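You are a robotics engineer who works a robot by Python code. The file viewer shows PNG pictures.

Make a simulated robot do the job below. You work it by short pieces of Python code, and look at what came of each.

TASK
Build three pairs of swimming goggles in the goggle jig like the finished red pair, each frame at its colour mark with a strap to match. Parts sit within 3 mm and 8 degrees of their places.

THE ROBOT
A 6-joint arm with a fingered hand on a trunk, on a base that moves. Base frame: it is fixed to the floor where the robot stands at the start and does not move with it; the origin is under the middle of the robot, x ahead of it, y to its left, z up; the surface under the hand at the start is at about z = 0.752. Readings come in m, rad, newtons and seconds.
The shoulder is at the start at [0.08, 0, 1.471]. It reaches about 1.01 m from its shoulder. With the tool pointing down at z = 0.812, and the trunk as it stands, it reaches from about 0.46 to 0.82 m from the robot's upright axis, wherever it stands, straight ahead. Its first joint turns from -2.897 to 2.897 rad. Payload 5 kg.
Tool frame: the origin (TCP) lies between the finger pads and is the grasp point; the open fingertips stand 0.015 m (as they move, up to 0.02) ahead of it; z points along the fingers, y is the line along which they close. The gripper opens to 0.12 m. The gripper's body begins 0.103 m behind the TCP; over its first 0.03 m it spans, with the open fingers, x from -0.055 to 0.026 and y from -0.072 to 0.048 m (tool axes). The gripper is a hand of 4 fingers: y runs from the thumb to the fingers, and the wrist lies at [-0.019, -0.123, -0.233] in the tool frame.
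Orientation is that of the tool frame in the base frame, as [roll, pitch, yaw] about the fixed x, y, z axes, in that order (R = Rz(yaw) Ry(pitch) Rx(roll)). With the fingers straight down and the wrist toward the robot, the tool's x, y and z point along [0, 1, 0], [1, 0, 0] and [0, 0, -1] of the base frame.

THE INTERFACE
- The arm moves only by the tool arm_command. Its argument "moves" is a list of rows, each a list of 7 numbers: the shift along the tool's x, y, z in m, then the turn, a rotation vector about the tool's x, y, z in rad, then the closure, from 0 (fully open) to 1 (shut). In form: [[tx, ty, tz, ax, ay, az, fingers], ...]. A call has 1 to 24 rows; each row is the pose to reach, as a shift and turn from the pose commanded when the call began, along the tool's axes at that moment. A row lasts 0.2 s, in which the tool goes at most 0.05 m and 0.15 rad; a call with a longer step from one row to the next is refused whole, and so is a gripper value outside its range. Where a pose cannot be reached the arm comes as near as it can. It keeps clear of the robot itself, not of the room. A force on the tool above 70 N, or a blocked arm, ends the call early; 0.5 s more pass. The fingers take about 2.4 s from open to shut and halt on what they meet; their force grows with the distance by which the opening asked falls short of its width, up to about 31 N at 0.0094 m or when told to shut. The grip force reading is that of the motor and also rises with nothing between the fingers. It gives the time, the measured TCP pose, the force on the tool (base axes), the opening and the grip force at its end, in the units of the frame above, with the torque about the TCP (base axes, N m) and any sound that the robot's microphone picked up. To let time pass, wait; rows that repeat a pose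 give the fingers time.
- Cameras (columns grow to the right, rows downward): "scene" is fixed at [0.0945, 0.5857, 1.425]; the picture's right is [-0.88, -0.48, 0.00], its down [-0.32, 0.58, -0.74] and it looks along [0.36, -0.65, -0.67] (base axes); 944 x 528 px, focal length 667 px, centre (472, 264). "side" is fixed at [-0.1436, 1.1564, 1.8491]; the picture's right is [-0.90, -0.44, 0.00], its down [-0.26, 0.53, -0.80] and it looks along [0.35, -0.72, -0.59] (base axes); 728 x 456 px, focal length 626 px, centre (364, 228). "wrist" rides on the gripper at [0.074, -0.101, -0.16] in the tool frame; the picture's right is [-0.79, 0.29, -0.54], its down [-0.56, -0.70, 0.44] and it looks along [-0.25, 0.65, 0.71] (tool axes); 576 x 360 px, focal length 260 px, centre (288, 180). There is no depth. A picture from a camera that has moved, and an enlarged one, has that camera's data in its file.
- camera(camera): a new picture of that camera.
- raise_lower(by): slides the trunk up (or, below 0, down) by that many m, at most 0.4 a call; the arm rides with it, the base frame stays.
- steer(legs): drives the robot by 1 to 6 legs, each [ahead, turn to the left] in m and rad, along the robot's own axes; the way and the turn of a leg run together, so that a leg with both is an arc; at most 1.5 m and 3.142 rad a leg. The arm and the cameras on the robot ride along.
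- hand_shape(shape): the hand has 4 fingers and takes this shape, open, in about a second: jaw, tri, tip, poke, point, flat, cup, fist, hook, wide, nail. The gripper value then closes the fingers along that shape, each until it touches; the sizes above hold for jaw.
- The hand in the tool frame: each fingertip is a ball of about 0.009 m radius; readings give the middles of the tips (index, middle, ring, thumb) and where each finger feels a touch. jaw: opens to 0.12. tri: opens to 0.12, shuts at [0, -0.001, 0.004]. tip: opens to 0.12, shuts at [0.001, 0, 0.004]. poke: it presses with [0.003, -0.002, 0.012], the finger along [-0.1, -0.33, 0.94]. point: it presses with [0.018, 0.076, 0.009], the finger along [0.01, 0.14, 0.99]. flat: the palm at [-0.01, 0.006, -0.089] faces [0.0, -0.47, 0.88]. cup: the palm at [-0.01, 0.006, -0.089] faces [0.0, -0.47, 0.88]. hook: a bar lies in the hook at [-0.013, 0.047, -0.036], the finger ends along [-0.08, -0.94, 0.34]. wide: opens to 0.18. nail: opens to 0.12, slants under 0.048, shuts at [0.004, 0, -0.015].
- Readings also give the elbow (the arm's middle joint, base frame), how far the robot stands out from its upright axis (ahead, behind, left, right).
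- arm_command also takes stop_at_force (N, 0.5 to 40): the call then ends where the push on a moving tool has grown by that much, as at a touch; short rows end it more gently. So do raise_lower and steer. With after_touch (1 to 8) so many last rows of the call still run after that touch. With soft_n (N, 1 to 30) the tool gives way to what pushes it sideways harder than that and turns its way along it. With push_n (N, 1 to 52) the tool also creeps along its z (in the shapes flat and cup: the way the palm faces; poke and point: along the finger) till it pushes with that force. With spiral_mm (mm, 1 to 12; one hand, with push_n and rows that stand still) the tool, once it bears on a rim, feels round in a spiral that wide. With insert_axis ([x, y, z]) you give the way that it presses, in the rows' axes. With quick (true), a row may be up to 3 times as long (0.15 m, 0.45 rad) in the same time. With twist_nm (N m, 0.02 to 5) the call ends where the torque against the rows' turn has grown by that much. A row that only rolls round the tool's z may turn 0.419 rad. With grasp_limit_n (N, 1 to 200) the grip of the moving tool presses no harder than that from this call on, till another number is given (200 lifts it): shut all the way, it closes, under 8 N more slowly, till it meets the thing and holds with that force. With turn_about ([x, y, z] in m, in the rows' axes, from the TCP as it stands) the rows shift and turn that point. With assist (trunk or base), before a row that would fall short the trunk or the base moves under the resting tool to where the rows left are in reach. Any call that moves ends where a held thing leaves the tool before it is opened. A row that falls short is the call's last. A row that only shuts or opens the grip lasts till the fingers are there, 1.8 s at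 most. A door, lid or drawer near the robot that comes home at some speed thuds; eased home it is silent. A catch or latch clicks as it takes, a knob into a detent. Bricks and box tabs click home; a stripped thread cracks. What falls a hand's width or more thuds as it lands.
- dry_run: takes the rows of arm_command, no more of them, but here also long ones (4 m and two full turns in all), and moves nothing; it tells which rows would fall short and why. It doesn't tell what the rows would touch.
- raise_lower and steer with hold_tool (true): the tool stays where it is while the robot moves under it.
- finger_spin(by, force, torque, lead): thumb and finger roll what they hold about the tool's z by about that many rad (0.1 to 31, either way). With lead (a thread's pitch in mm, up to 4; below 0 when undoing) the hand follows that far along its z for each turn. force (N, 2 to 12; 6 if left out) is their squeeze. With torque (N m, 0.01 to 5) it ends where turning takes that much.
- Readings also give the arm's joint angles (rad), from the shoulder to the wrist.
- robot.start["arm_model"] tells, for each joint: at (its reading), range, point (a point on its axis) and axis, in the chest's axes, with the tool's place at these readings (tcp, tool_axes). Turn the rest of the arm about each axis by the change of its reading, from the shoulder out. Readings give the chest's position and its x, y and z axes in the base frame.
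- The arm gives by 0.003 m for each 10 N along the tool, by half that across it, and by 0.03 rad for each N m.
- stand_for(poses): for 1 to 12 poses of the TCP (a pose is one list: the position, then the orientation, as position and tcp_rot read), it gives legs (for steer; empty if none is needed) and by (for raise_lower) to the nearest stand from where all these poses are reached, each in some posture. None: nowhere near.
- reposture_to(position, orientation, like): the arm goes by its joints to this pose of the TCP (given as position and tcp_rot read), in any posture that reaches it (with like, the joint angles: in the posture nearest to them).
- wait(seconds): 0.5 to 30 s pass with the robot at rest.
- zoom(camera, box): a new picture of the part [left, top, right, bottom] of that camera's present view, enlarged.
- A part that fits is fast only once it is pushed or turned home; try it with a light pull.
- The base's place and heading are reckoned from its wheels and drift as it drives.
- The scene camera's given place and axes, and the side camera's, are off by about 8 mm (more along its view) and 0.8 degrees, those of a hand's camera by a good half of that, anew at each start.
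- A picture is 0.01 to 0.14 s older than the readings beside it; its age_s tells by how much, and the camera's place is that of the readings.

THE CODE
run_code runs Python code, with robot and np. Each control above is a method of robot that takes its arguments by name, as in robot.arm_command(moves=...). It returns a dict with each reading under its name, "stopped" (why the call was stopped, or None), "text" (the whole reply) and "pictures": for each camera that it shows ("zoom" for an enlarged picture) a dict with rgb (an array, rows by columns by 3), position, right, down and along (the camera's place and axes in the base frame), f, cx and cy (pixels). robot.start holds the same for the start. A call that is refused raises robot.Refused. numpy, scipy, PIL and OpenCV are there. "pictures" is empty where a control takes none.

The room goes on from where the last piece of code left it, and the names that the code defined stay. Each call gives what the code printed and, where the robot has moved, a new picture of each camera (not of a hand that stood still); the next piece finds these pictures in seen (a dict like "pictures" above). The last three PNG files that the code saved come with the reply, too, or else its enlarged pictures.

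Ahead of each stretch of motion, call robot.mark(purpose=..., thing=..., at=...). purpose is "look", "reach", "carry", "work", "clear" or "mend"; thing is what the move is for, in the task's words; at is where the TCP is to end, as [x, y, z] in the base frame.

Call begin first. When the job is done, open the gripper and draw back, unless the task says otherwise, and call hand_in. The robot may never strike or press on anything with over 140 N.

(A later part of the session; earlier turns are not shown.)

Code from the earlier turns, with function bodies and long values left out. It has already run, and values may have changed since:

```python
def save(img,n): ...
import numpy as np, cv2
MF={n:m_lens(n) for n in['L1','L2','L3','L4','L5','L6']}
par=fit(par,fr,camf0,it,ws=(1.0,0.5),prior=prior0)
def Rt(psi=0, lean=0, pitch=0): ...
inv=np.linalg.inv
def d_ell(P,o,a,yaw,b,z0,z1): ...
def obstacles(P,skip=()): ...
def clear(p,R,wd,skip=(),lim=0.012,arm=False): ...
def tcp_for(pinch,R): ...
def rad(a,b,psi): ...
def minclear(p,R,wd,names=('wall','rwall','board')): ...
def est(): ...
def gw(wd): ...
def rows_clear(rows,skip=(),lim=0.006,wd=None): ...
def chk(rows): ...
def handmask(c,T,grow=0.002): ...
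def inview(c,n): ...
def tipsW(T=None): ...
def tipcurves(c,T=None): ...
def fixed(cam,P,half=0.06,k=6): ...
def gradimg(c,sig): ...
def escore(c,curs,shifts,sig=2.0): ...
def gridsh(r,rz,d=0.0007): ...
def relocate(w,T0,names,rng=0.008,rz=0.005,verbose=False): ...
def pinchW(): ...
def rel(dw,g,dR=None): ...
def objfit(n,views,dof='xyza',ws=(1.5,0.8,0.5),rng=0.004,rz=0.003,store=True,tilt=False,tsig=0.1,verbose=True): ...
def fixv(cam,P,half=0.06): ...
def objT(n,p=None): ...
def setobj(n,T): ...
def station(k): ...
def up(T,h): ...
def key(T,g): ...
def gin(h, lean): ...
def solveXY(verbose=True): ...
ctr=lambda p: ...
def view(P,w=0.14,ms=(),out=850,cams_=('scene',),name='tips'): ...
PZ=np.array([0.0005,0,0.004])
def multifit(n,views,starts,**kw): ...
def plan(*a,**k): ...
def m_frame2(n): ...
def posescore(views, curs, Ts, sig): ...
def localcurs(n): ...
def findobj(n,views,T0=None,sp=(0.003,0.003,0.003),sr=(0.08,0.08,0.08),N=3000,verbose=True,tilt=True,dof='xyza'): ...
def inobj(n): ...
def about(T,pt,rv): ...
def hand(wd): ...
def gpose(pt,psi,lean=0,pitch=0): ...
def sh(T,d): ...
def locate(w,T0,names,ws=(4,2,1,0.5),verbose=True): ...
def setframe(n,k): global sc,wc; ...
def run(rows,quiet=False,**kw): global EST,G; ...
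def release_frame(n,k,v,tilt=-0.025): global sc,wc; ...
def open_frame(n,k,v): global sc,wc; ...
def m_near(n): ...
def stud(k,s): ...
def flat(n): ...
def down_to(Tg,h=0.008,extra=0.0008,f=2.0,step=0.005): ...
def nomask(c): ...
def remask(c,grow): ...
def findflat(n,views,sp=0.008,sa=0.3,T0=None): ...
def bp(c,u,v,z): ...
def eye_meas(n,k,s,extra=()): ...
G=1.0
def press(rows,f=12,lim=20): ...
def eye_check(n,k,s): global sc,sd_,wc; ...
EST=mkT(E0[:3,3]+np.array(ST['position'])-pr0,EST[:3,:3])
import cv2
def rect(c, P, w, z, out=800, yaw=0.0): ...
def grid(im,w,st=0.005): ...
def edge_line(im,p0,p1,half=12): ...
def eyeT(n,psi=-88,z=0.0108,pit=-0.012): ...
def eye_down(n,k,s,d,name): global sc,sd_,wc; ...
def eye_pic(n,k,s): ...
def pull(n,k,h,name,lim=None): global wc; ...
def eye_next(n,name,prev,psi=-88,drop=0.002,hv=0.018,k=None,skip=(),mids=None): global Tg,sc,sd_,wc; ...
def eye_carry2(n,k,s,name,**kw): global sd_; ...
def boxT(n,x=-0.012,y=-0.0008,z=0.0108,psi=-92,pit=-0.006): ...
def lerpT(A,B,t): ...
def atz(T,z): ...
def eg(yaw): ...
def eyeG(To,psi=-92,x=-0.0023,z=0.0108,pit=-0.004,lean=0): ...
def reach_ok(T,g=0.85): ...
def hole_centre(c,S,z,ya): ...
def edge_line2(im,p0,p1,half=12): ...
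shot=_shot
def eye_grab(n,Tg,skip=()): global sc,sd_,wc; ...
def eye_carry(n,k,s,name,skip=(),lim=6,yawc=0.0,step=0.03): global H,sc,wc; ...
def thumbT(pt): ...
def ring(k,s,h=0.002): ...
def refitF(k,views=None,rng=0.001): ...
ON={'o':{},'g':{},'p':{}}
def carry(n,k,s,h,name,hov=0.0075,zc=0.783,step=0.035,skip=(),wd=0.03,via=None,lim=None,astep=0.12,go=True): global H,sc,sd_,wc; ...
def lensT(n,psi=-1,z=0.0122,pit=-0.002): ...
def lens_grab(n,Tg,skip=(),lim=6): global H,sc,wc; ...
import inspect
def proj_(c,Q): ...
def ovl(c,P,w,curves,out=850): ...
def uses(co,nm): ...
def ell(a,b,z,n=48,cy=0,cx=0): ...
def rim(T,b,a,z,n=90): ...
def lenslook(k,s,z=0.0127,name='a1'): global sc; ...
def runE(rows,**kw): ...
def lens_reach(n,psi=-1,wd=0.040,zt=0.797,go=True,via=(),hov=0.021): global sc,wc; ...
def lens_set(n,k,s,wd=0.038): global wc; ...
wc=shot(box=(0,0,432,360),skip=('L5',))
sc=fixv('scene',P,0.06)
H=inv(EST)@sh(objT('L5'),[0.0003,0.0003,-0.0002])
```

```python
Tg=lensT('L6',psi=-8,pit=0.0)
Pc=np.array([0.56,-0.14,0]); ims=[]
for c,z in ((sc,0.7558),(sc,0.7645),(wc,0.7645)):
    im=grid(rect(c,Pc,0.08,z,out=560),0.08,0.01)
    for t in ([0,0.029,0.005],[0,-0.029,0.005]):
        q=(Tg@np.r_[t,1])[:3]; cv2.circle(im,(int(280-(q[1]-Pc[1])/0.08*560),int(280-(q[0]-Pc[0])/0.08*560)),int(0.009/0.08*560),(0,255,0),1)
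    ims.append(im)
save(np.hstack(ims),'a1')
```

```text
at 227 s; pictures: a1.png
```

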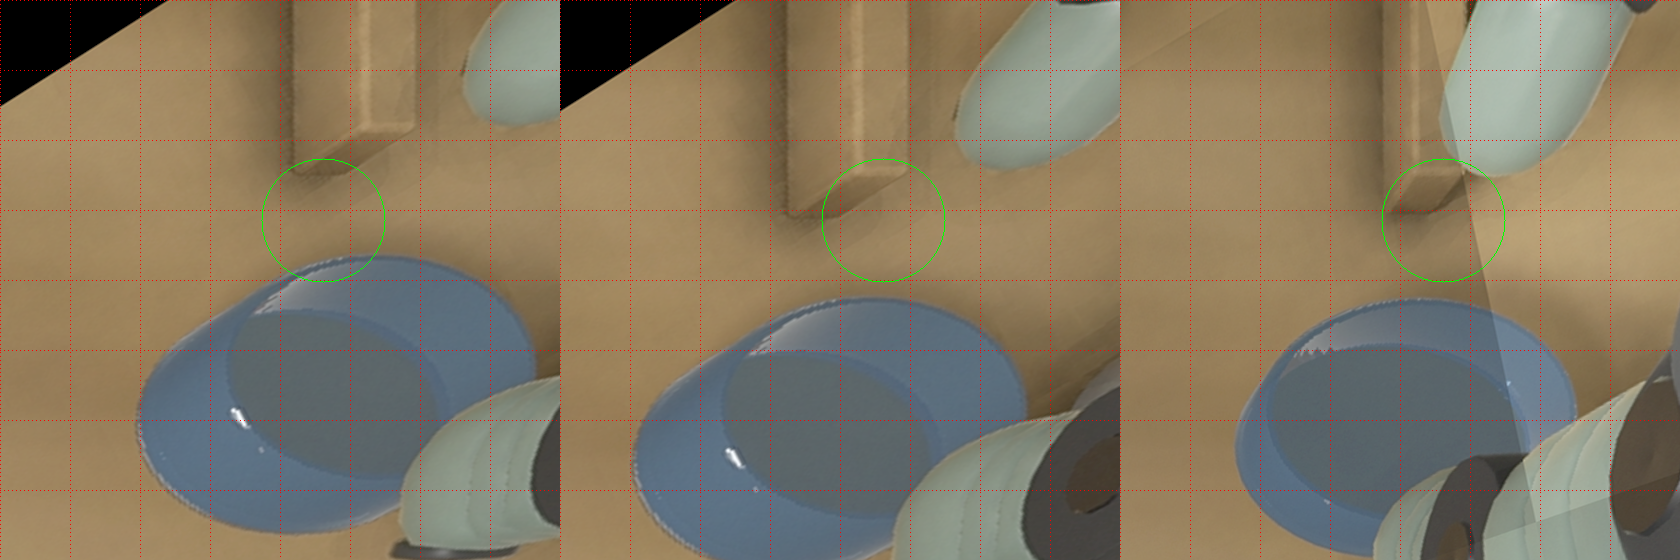

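```python
_obs=obstacles
def obstacles(P,skip=()):
    D=_obs(P,skip)
    ds=[]
    for y0 in (-0.146,):
        q=np.abs(P-[0.6025,y0,0.7558])-[0.0275,0.004,0.0087]; ds.append(np.linalg.norm(np.maximum(q,0),axis=1)+np.minimum(q.max(1),0))
    D['riser']=np.min(ds,0); return D
for psi in (12,15,18,21):
    Tg=lensT('L6',psi=psi,pit=0.0); print(psi,clear(Tg[:3,3],Tg[:3,:3],0.040,skip=('L6',),lim=0.008))
Tg=sh(lensT('L6',psi=19,pit=0.0),[-0.0005,0,0])
rows=plan([key(up(Tg,0.013),G)],step=0.02,astep=0.12); rows_clear(rows,lim=0.003)
if chk(rows):
    robot.mark(purpose='reach',thing='lens',at=[float(v) for v in Tg[:3,3]])
    run(rows); wc=shot(box=(0,0,432,360),skip=('L6',)); inobj('L6')
```

```text
12 riser/idx:-0.3 surf/nail:0.2
15 surf/nail:0.2 riser/idx:1.3
18 surf/nail:0.2 riser/idx:2.9
21 surf/nail:0.2 riser/idx:4.3
t 228.3 p [0.5381, -0.142, 0.7824] rot [3.14, 0.001, 1.905] F [-0.1, 0.4, -0.7] T [0.01, 0.01, 0.0] w 0.0399 ff 0.1 stop None
    fingertips: [[0.0007, 0.0293, 0.0052], [-0.012, -0.0039, -0.0567], [-0.0323, -0.0076, -0.066], [-0.0007, -0.0294, 0.0051]]
    joints allow a turn about the tool's z of: [2.269, -0.873]
shot n 431 mad 0.041 inl 0.97 sd [0.1 0.1 0.1 0.2 0.4 0.1] | vs reading [ 1.2 -0.7  2. ] [ 1.1 -2.6 -2.4] | vs expected [-0.2 -0.7 -0.1] [ 0.6 -4.4  7.2]
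 tips in L6 [[26.9, 9.5, 24.0], [-28.0, -11.3, 23.9]]
at 228 s; pictures: scene, wrist, side, 2347_zoom.png, 2348_zoom.png, 2349_zoom.png
```

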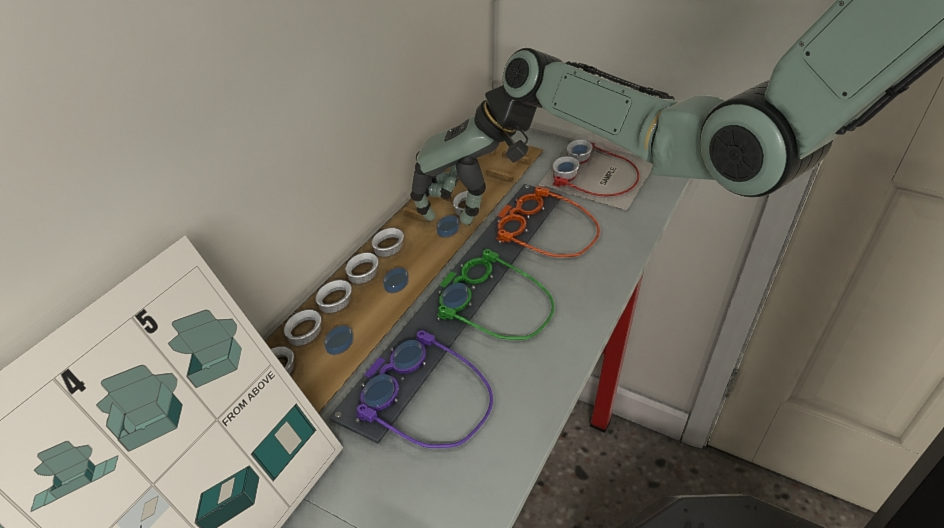

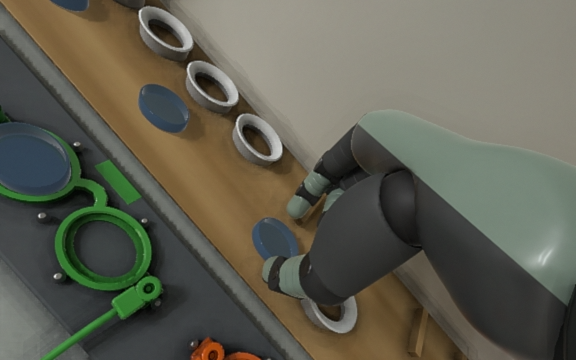

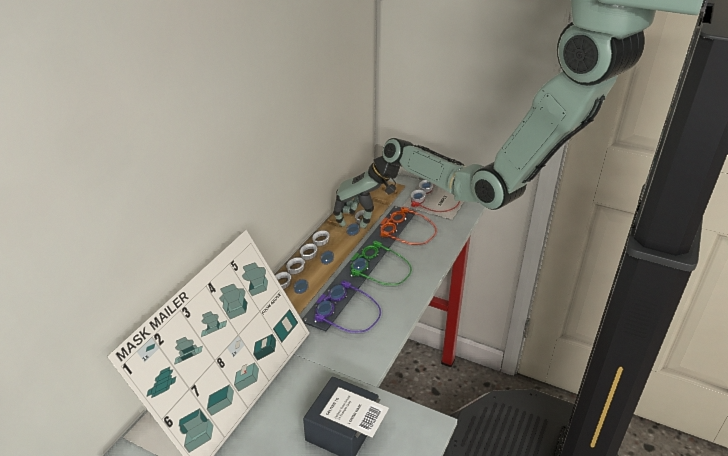

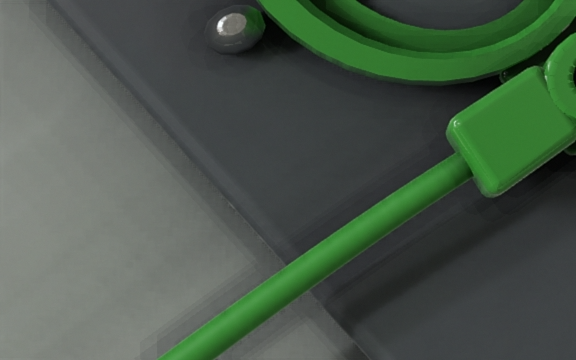

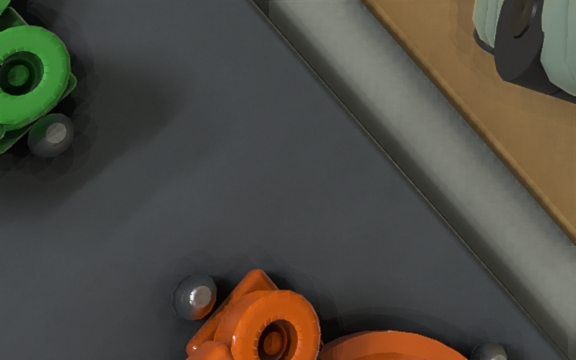

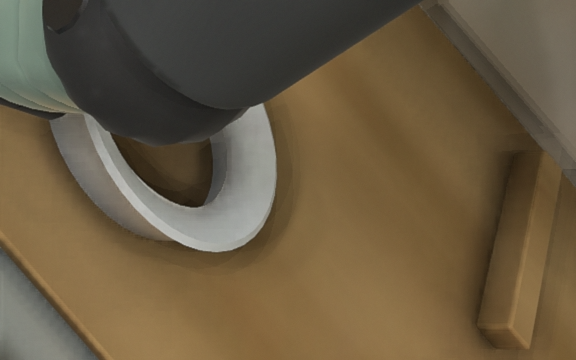

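```python
def lens_grab(n,Tg,skip=(),lim=5):
    global wc,sc,H
    P=objT(n)[:3,3]
    r=down_to(Tg,h=min(0.012,EST[2,3]-Tg[2,3]-0.003),extra=0.003,f=2.5,step=0.006)
    r=run([rel([0,0,0],G),rel([0,0,0],G),rel([0,0,0],1.0)],grasp_limit_n=lim,push_n=3.0)
    wc=shot(box=(0,0,432,360),skip=(n,)+skip)
    sc=fixv('scene',P,0.06)
    objfit(n,[wc,sc],rng=0.002,rz=0,ws=(0.8,0.5),dof='xya')
    inobj(n); H=inv(EST)@objT(n)
    view(P,0.08,[MF[n]]+tipcurves(wc),cams_=(sc,))
Tg=sh(lensT('L6',psi=19,pit=0.0),[-0.0003,0.0002,0])
lens_grab('L6',Tg)
```

```text
t 229.9 p [0.5393, -0.141, 0.7693] rot [3.137, -0.001, 1.894] F [-0.2, -0.1, -0.1] T [-0.01, 0.01, -0.02] w 0.0396 ff 0.0 stop stopped in row 5: the force on the tool changed by as much as was asked; the commanded pose now lies on the row's line, as far along as the tool got
    fingertips: [[0.0001, 0.0288, 0.0045], [-0.012, -0.0039, -0.0567], [-0.0323, -0.0076, -0.066], [-0.0007, -0.0294, 0.0051]]
    touch: [-, -, -, [0.0049, -0.0337, 0.0164]]
    joints allow a turn about the tool's z of: [2.094, -0.698]
    stopped in row 5: the force on the tool changed by as much as was asked; the commanded pose now lies on the row's line, as far along as the tool got
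t 231.0 p [0.541, -0.1422, 0.7695] rot [3.136, -0.001, 1.894] F [-0.5, 0.8, 5.8] T [0.07, 0.04, 0.0] w 0.0290 ff 0.8 stop None
    mean force: [0.0, 0.42, 3.57]
    fingertips: [[0.0014, 0.0235, 0.0053], [-0.012, -0.0039, -0.0567], [-0.0323, -0.0076, -0.066], [0.0003, -0.026, 0.004]]
    touch: [[0.0036, 0.025, 0.0139], -, -, [0.0041, -0.0275, 0.0144]]
    joints allow a turn about the tool's z of: [2.094, -0.698]
shot n 380 mad 0.043 inl 0.98 sd [0.1 0.1 0.1 0.3 0.4 0.2] | vs reading [ 0.7 -0.7  2.2] [-0.9  0.8 -1.8] | vs expected [-0.5 -0.1  0.1] [-0.9  0.8 -1.8]
L6 n 32 mad 0.066 inl 1.00 x=0.5413(+1.5,sd0.1) y=-0.1416(+0.2,sd0.1) a=0.0149(+21.8,sd9.8)
 tips in L6 [[22.4, 7.1, 11.2], [-24.5, -8.9, 12.2]] touch [23.2  9.7  2.6] touch [-27.   -5.7   1.8]
at 231 s; pictures: scene, wrist, side, tips.png
```

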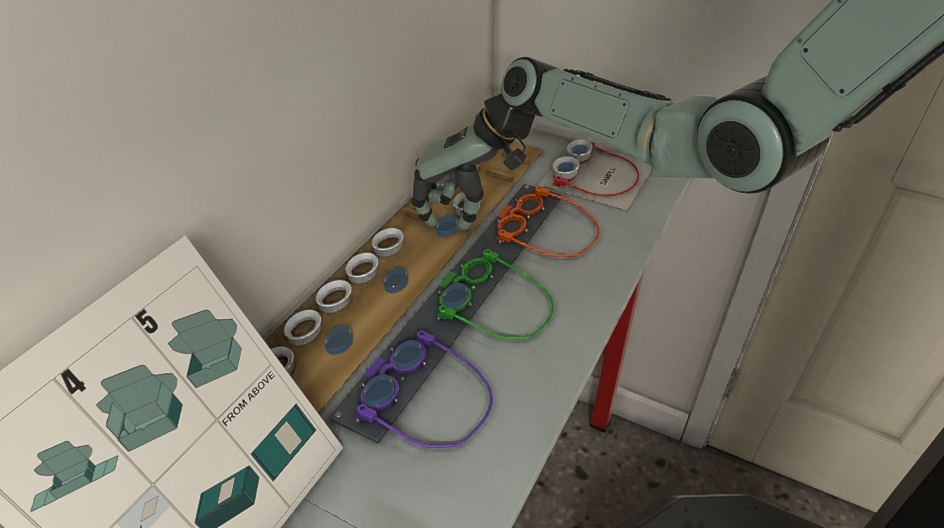

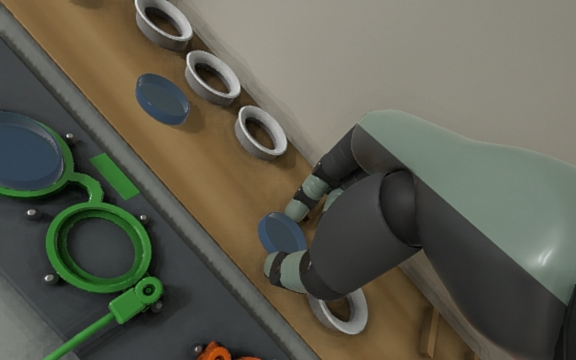

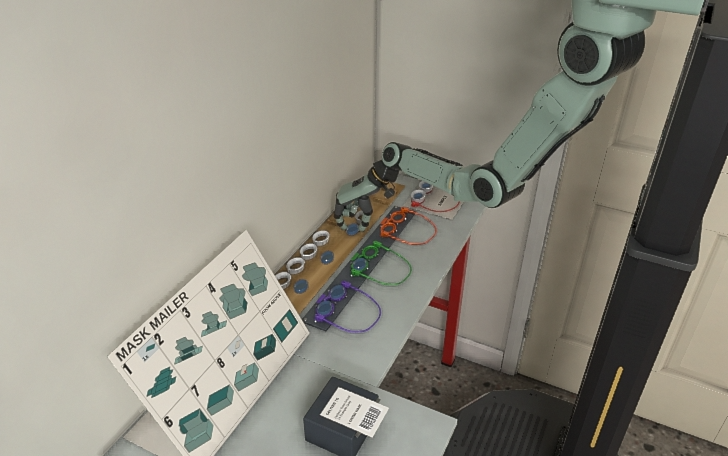

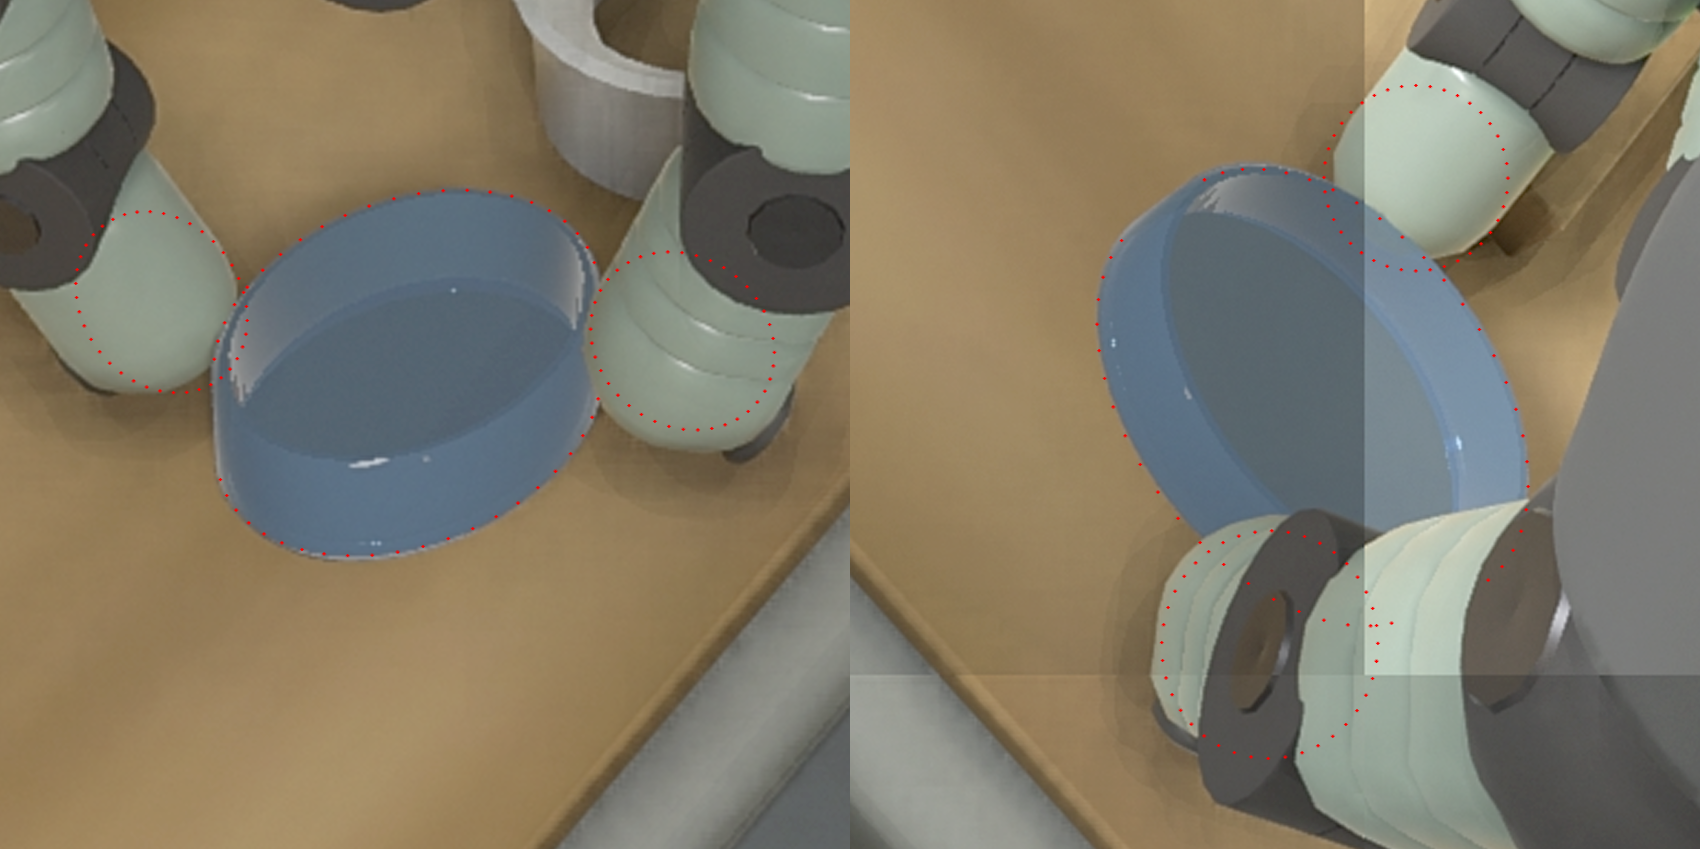

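```python
robot.mark(purpose='reach',thing='lens',at=[float(v) for v in EST[:3,3]])
r=runE([rel([0,0,0.001],1.0)]*3,grasp_limit_n=5)
n='L6'; wc=shot(box=(0,0,432,360),skip=(n,)); P=objT(n)[:3,3]; sc=fixv('scene',P,0.06)
objfit(n,[wc,sc],rng=0.002,rz=0,ws=(0.8,0.5),dof='xya'); inobj(n); H=inv(EST)@objT(n)
view(P,0.08,[MF[n]]+tipcurves(wc),cams_=(sc,))
```

```text
t 232.1 p [0.5392, -0.1416, 0.7697] rot [3.136, -0.001, 1.894] F [-0.8, -0.4, 1.9] T [0.02, -0.01, -0.01] w 0.0268 ff 4.7 stop None
    mean force: [0.43, 0.03, 1.76]
    fingertips: [[0.0004, 0.0229, 0.0048], [-0.011, -0.0044, -0.0642], [-0.0328, -0.0067, -0.0734], [-0.0009, -0.0249, 0.0042]]
    touch: [[0.0032, 0.0173, 0.0085], -, -, [-0.0007, -0.0177, 0.0061]]
    joints allow a turn about the tool's z of: [2.094, -0.698]
shot n 388 mad 0.043 inl 0.98 sd [0.1 0.1 0.1 0.3 0.4 0.2] | vs reading [ 1.5 -1.7  1.9] [-0.9  0.2 -1.7] | vs expected [ 0.8 -1.  -0.3] [ 0.  -0.6  0.1]
L6 n 46 mad 0.064 inl 1.00 x=0.5405(-0.8,sd0.0) y=-0.1417(-0.1,sd0.1) a=0.0685(+53.7,sd7.8)
 tips in L6 [[22.2, 4.5, 11.6], [-23.8, -8.7, 12.0]] touch [16.1  5.8  7.9] touch [-16.9  -6.7  10.1]
at 232 s; pictures: scene, wrist, side, tips.png
```

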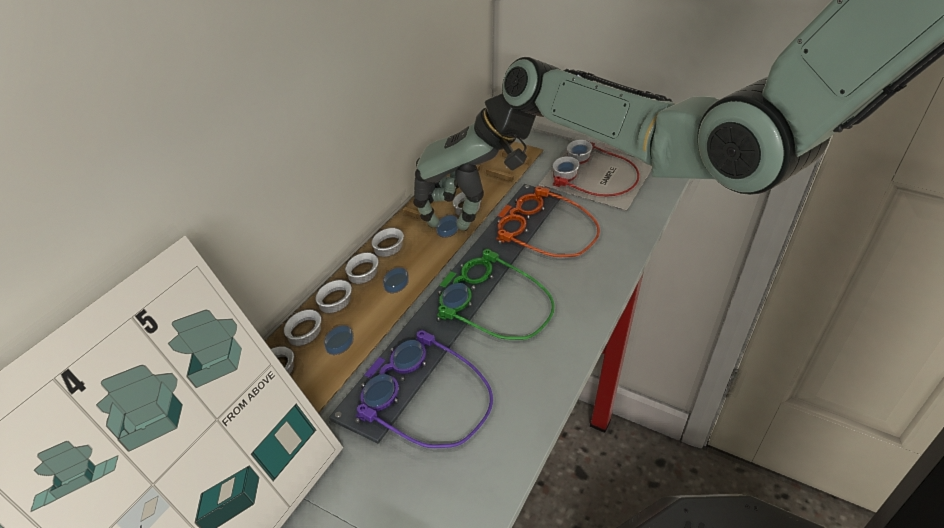

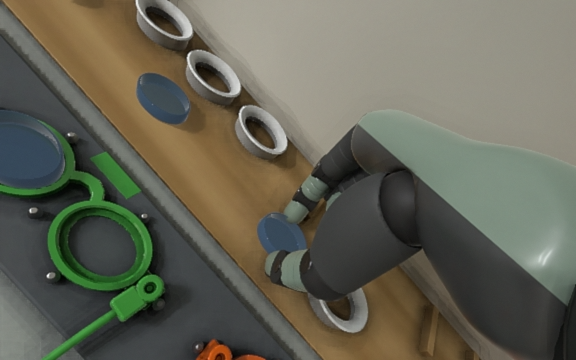

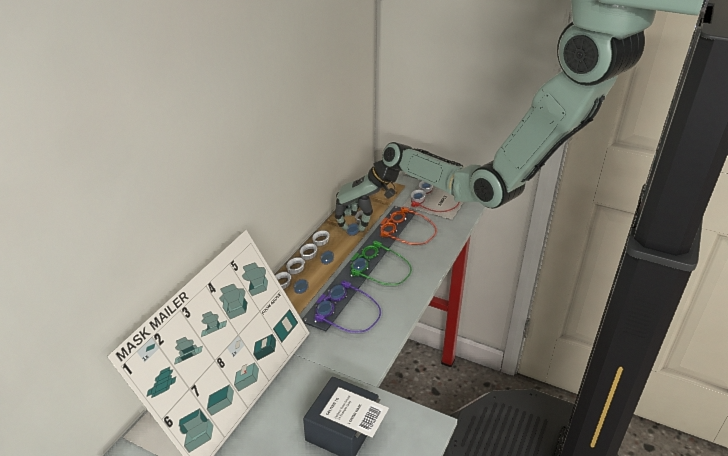

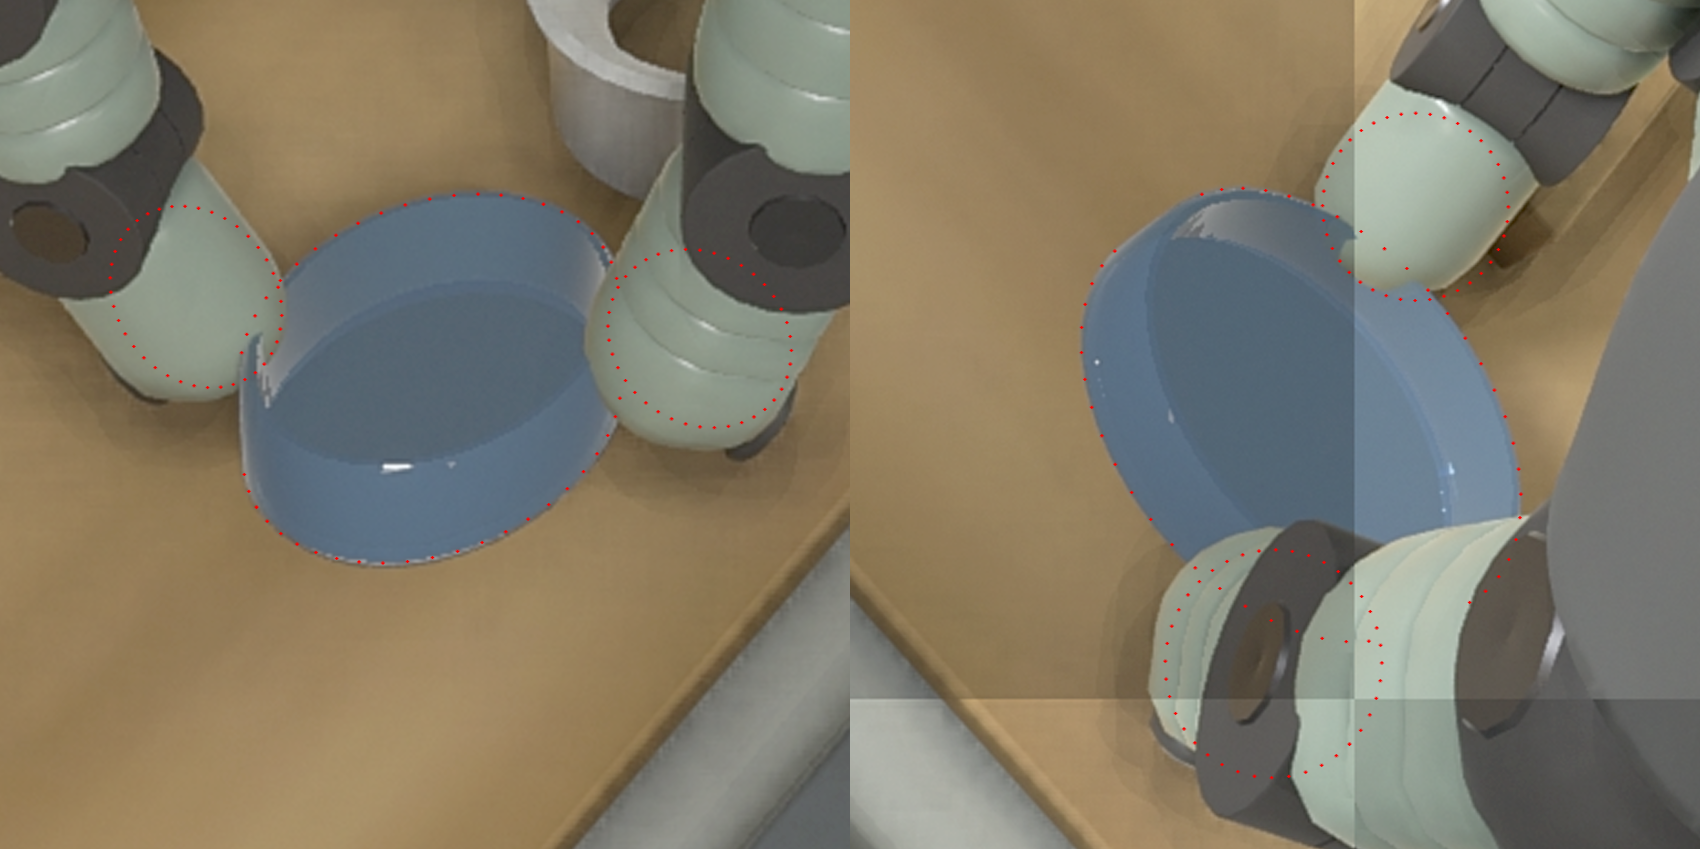

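```python
r=lcarry('L6','o',-1,0.0015,'lens')
```

```text
7 True
t 234.0 p [0.4472, -0.2585, 0.7841] rot [-3.141, -0.003, 1.812] F [-0.1, -0.1, -0.4] T [0.02, -0.01, 0.03] w 0.0263 ff 4.8 stop None
    fingertips: [[0.0004, 0.0229, 0.0048], [-0.0106, -0.0028, -0.067], [-0.0331, -0.0057, -0.076], [-0.0009, -0.0249, 0.0042]]
    touch: [[0.0022, 0.0165, 0.005], -, -, [-0.0007, -0.0175, 0.0057]]
    joints allow a turn about the tool's z of: [2.793, -1.047]
shot n 371 mad 0.064 inl 0.96 sd [0.1 0.1 0.1 0.3 0.3 0.2] | vs reading [ 1.5 -1.   0.8] [ 0.6 -1.2 -1.8] | vs expected [ 0.8 -0.6 -0.1] [2.  5.1 2.6]
pred [ 0.7 -0.6  7.4]
 tips in L6 [[22.2, 4.5, 11.6], [-23.8, -8.7, 12.0]] touch [15.5  4.6 11.4] touch [-16.7  -6.7  10.5]
at 234 s; pictures: scene, wrist, side, a1.png
```

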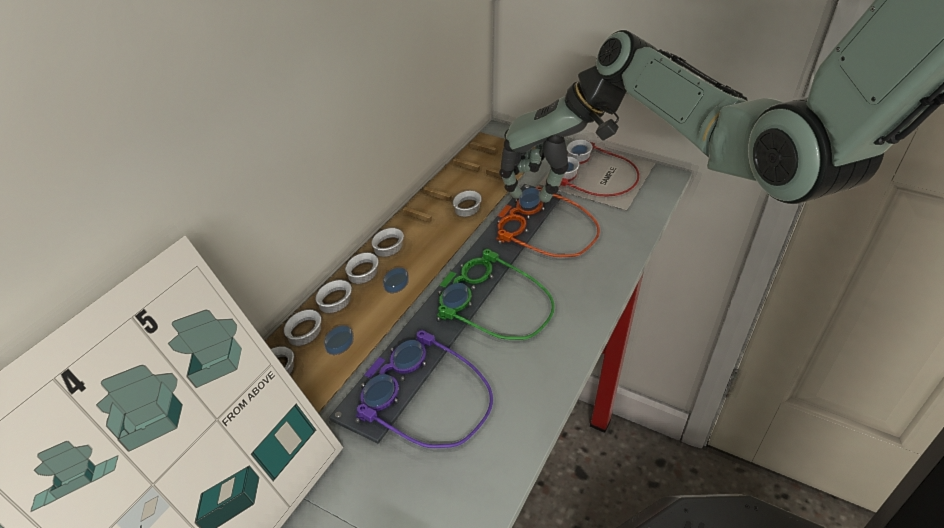

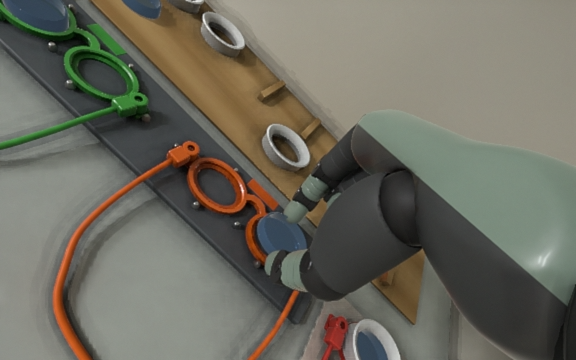

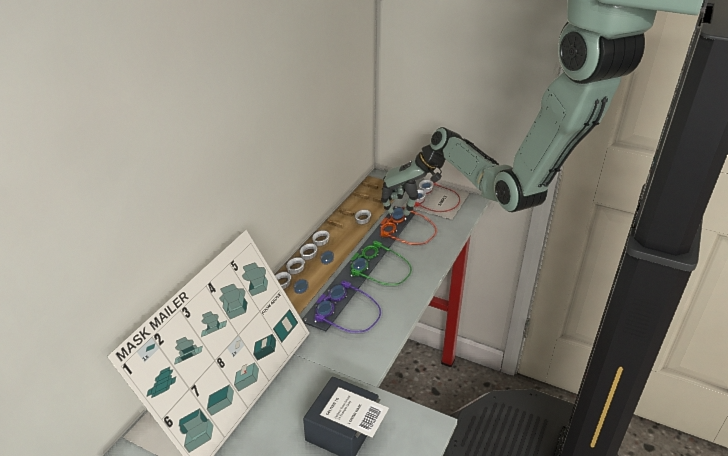

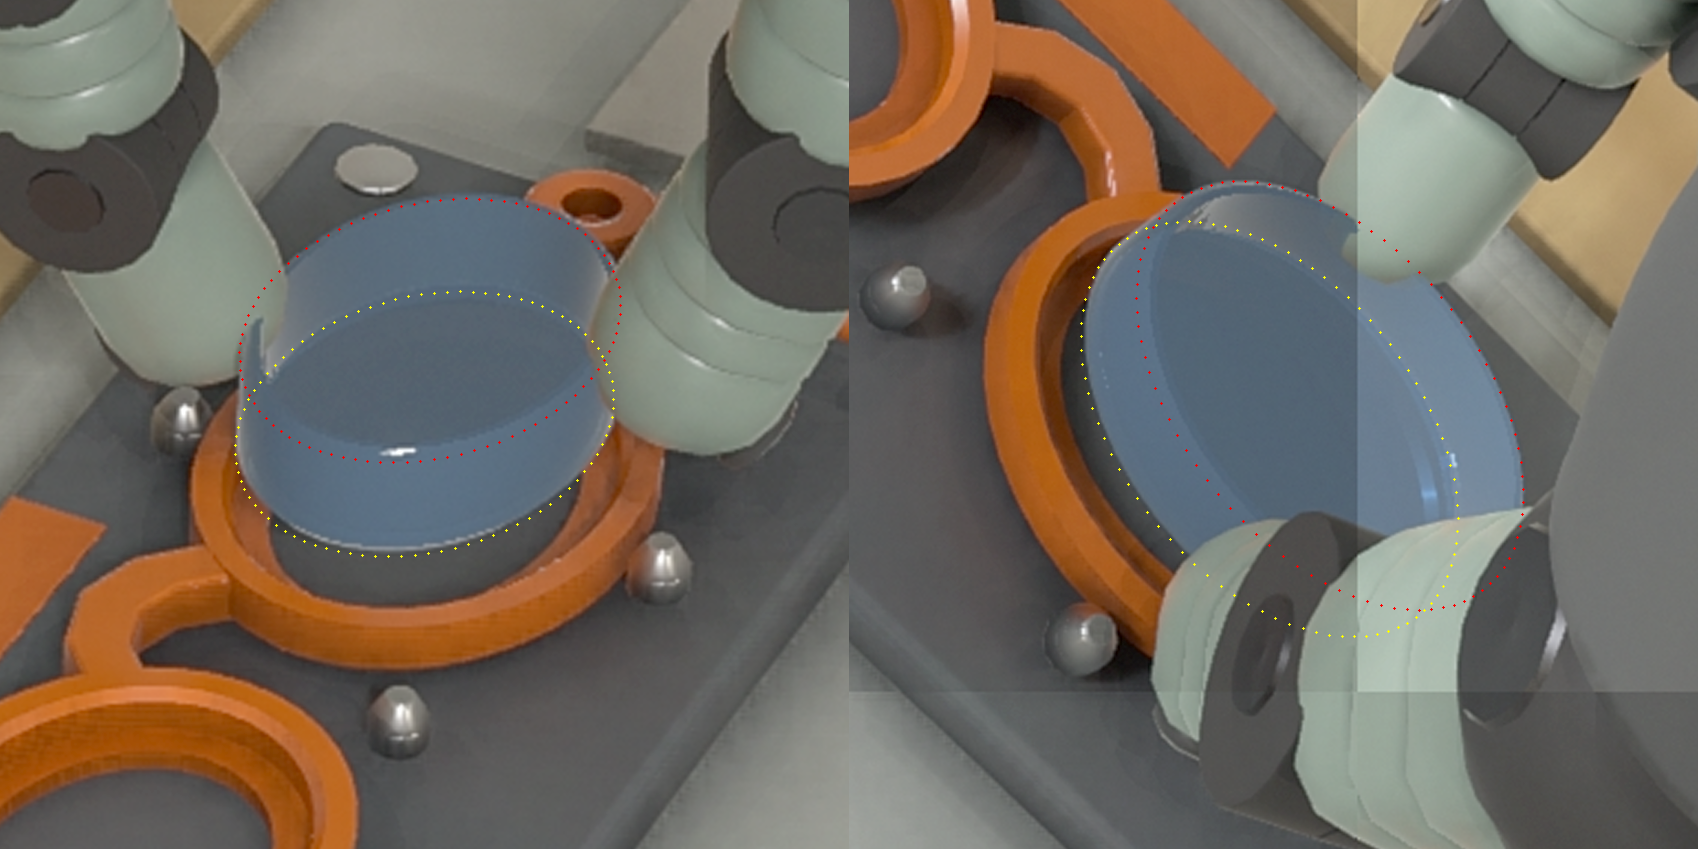

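```python
H=inv(EST)@sh(objT('L6'),[0.0,0.0,0.0004])
lens_set('L6','o',-1,wd=0.040)
```

```text
t 235.3 p [0.4453, -0.2581, 0.7793] rot [-3.141, -0.002, 1.812] F [0.1, -0.7, 1.0] T [-0.01, 0.0, 0.01] w 0.0280 ff 4.7 stop stopped in row 4: the force on the tool changed by as much as was asked; the commanded pose now lies on the row's line, as far along as the tool got
    fingertips: [[0.0004, 0.0229, 0.0048], [-0.0106, -0.0028, -0.067], [-0.0331, -0.0057, -0.076], [0.0021, -0.0248, 0.0036]]
    touch: [[0.0006, 0.017, 0.0058], -, -, [0.0, -0.0167, 0.0042]]
    joints allow a turn about the tool's z of: [2.793, -1.047]
    stopped in row 4: the force on the tool changed by as much as was asked; the commanded pose now lies on the row's line, as far along as the tool got
shot n 357 mad 0.063 inl 0.94 sd [0.1 0.1 0.1 0.3 0.3 0.2] | vs reading [ 3.1 -0.3  0.5] [ 0.1 -1.7 -1.5] | vs expected [ 1.6  0.8 -0.3] [ 0.1 -1.7 -1.5]
pred [0.5 0.6 2.7]
 tips in Fo [[22.7, -27.8, 15.3], [-23.9, -38.3, 16.5]] touch [ 16.9 -29.1  14.3] touch [-15.5 -38.2  15.9]
t 237.1 p [0.4454, -0.2582, 0.7789] rot [-3.14, -0.002, 1.812] F [0.2, 0.5, 0.2] T [0.02, -0.04, -0.03] w 0.0380 ff 0.1 stop None
    mean force: [0.05, -0.12, 0.37]
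    fingertips: [[0.0005, 0.0297, 0.0049], [-0.0112, -0.0039, -0.0578], [-0.0337, -0.0086, -0.0658], [0.0011, -0.0302, 0.0031]]
    joints allow a turn about the tool's z of: [2.793, -1.047]
shot n 303 mad 0.058 inl 0.97 sd [0.1 0.1 0.1 0.3 0.3 0.3] | vs reading [ 3.4 -0.3  0.5] [ 0.9 -0.6 -0.8] | vs expected [ 0.3 -0.   0. ] [0.6 2.1 0.7]
Fo n 96 mad 0.078 inl 0.98 x=0.4487(+0.4,sd0.0) y=-0.2241(+0.3,sd0.0) a=-0.0168(-0.6,sd0.9)
 tips in Fo [[29.3, -26.4, 14.8], [-28.8, -41.0, 16.6]]
at 237 s; pictures: scene, wrist, side, a1.png
```

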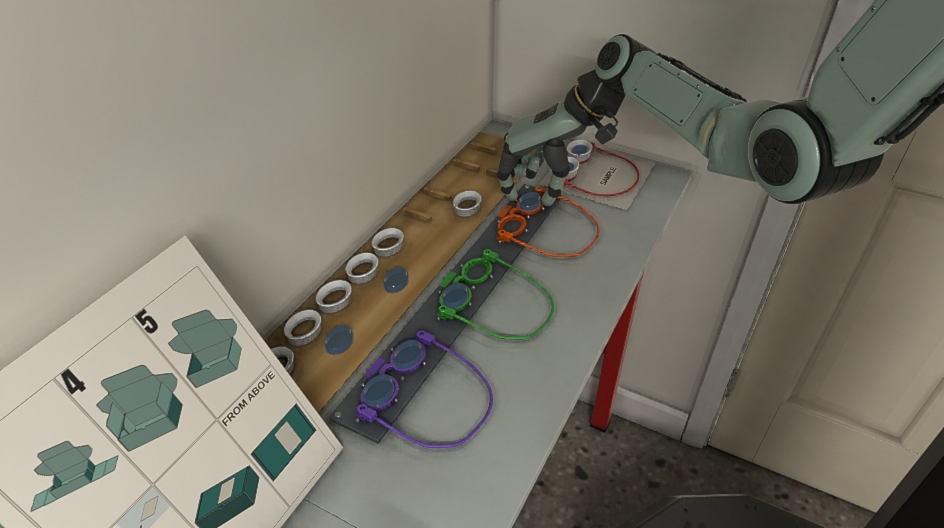

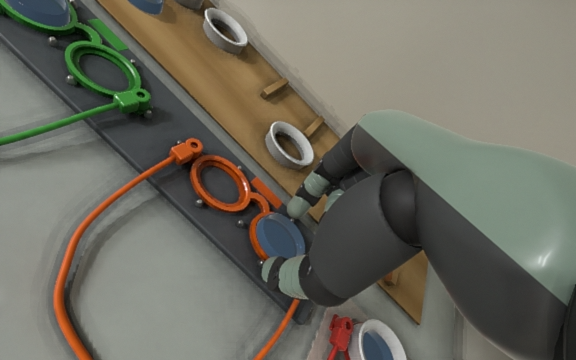

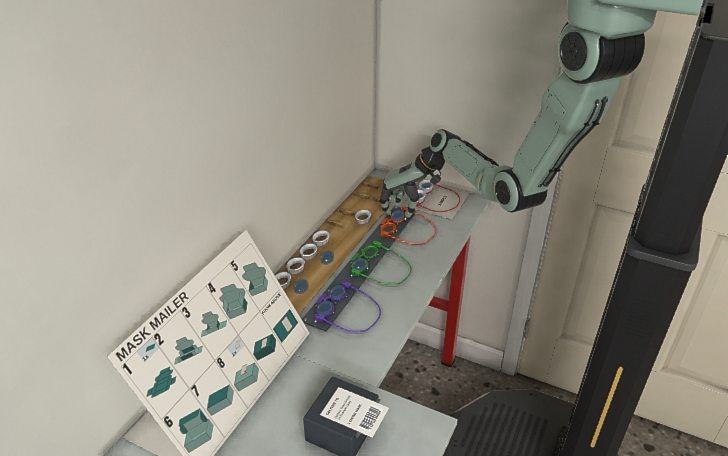

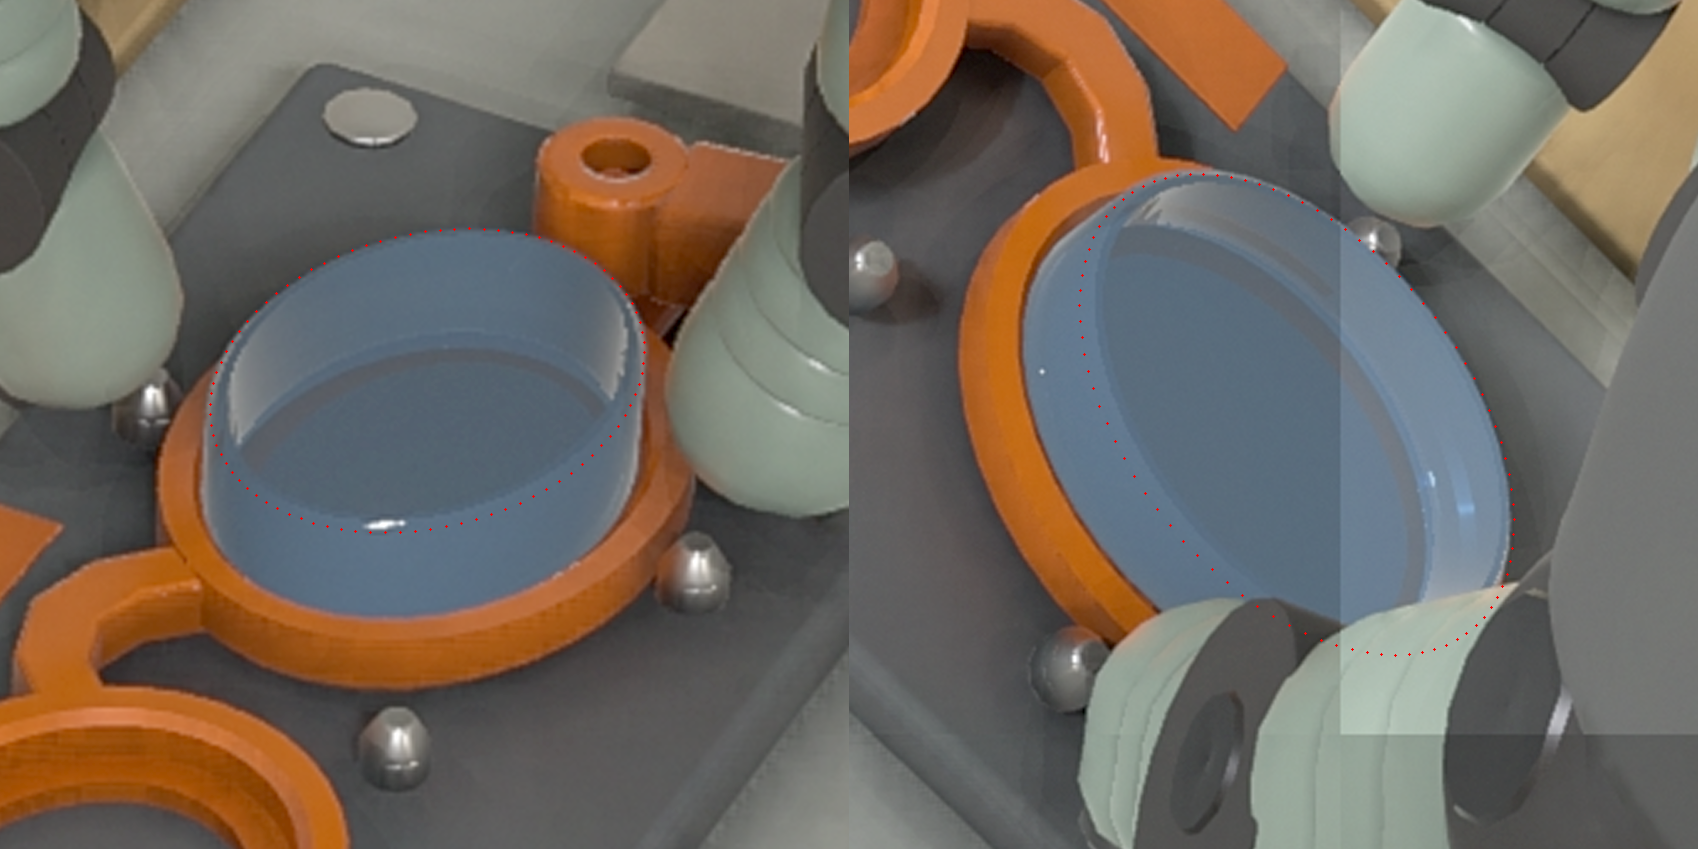

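```python
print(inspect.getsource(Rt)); print(PZ)
print({k:round(v,4) for k,v in par.items() if k[0]=='S' and not k[1].isdigit()}, par['S6z'])
def mins(T,wd,skip):
    out={}
    for k,S in hand(wd).items():
        P=S[:,:3]@T[:3,:3].T+T[:3,3]
        for n,d in obstacles(P,skip).items():
            if n=='surf' and k=='nail': continue
            if n=='surf' and k in('idx','thb'): continue
            v=(d-S[:,3]).min()
            if v<out.get(n,(9,''))[0]: out[n]=(v,k)
    n=min(out,key=lambda q:out[q][0]); return out[n][0],n+'/'+out[n][1]
def swidth(psi):
    a,b=0.026+0.009,0.020+0.009; t=np.radians(psi); return 2*(1/np.hypot(np.cos(t)/b,np.sin(t)/a)-0.009)
def sealT(To,psi,lean,h=0.0128,pit=0.0):
    T=To@gpose([0,0,h],psi,lean); return about(T,(To@[0,0,h,1])[:3],pit*T[:3,0])
for n,gone in (('S2',()),('S3',('S2','L2')),('S1',('S2','L2')),('S4',('S3','L2')),('S5',('S4','L4'))):
    print(n)
    for psi in (-65,-55,-45,-35,35,45,55,65):
        s=''
        for lean in (15,25,35,45):
            ln=-np.sign(psi)*lean
            v,w=mins(sealT(objT(n),psi,ln),swidth(psi)+0.007,(n,)+gone); s+=' %d:%5.1f %-10s'%(ln,v*1000,w)
        print('  ',psi,s)
for k,s_ in (('p',1),('g',1),('p',-1),('g',-1)):
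    print(k,s_)
    for psi in (-65,-55,-45,-35,35,45,55,65):
        s=''
        for lean in (15,25,35,45):
            ln=-np.sign(psi)*lean
            v,w=mins(sealT(ring(k,s_,0.0055),psi,ln),swidth(psi)+0.004,('F'+k,'pins')+tuple(n for n in ON[k] if ON[k][n][0]==s_)); s+=' %d:%5.1f %-10s'%(ln,v*1000,w)
        print('  ',psi,s)
```

```text
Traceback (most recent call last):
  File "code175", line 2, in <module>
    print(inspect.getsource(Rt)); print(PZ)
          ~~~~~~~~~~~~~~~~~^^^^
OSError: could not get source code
at 237 s; pictures: none, as the robot has not moved
```

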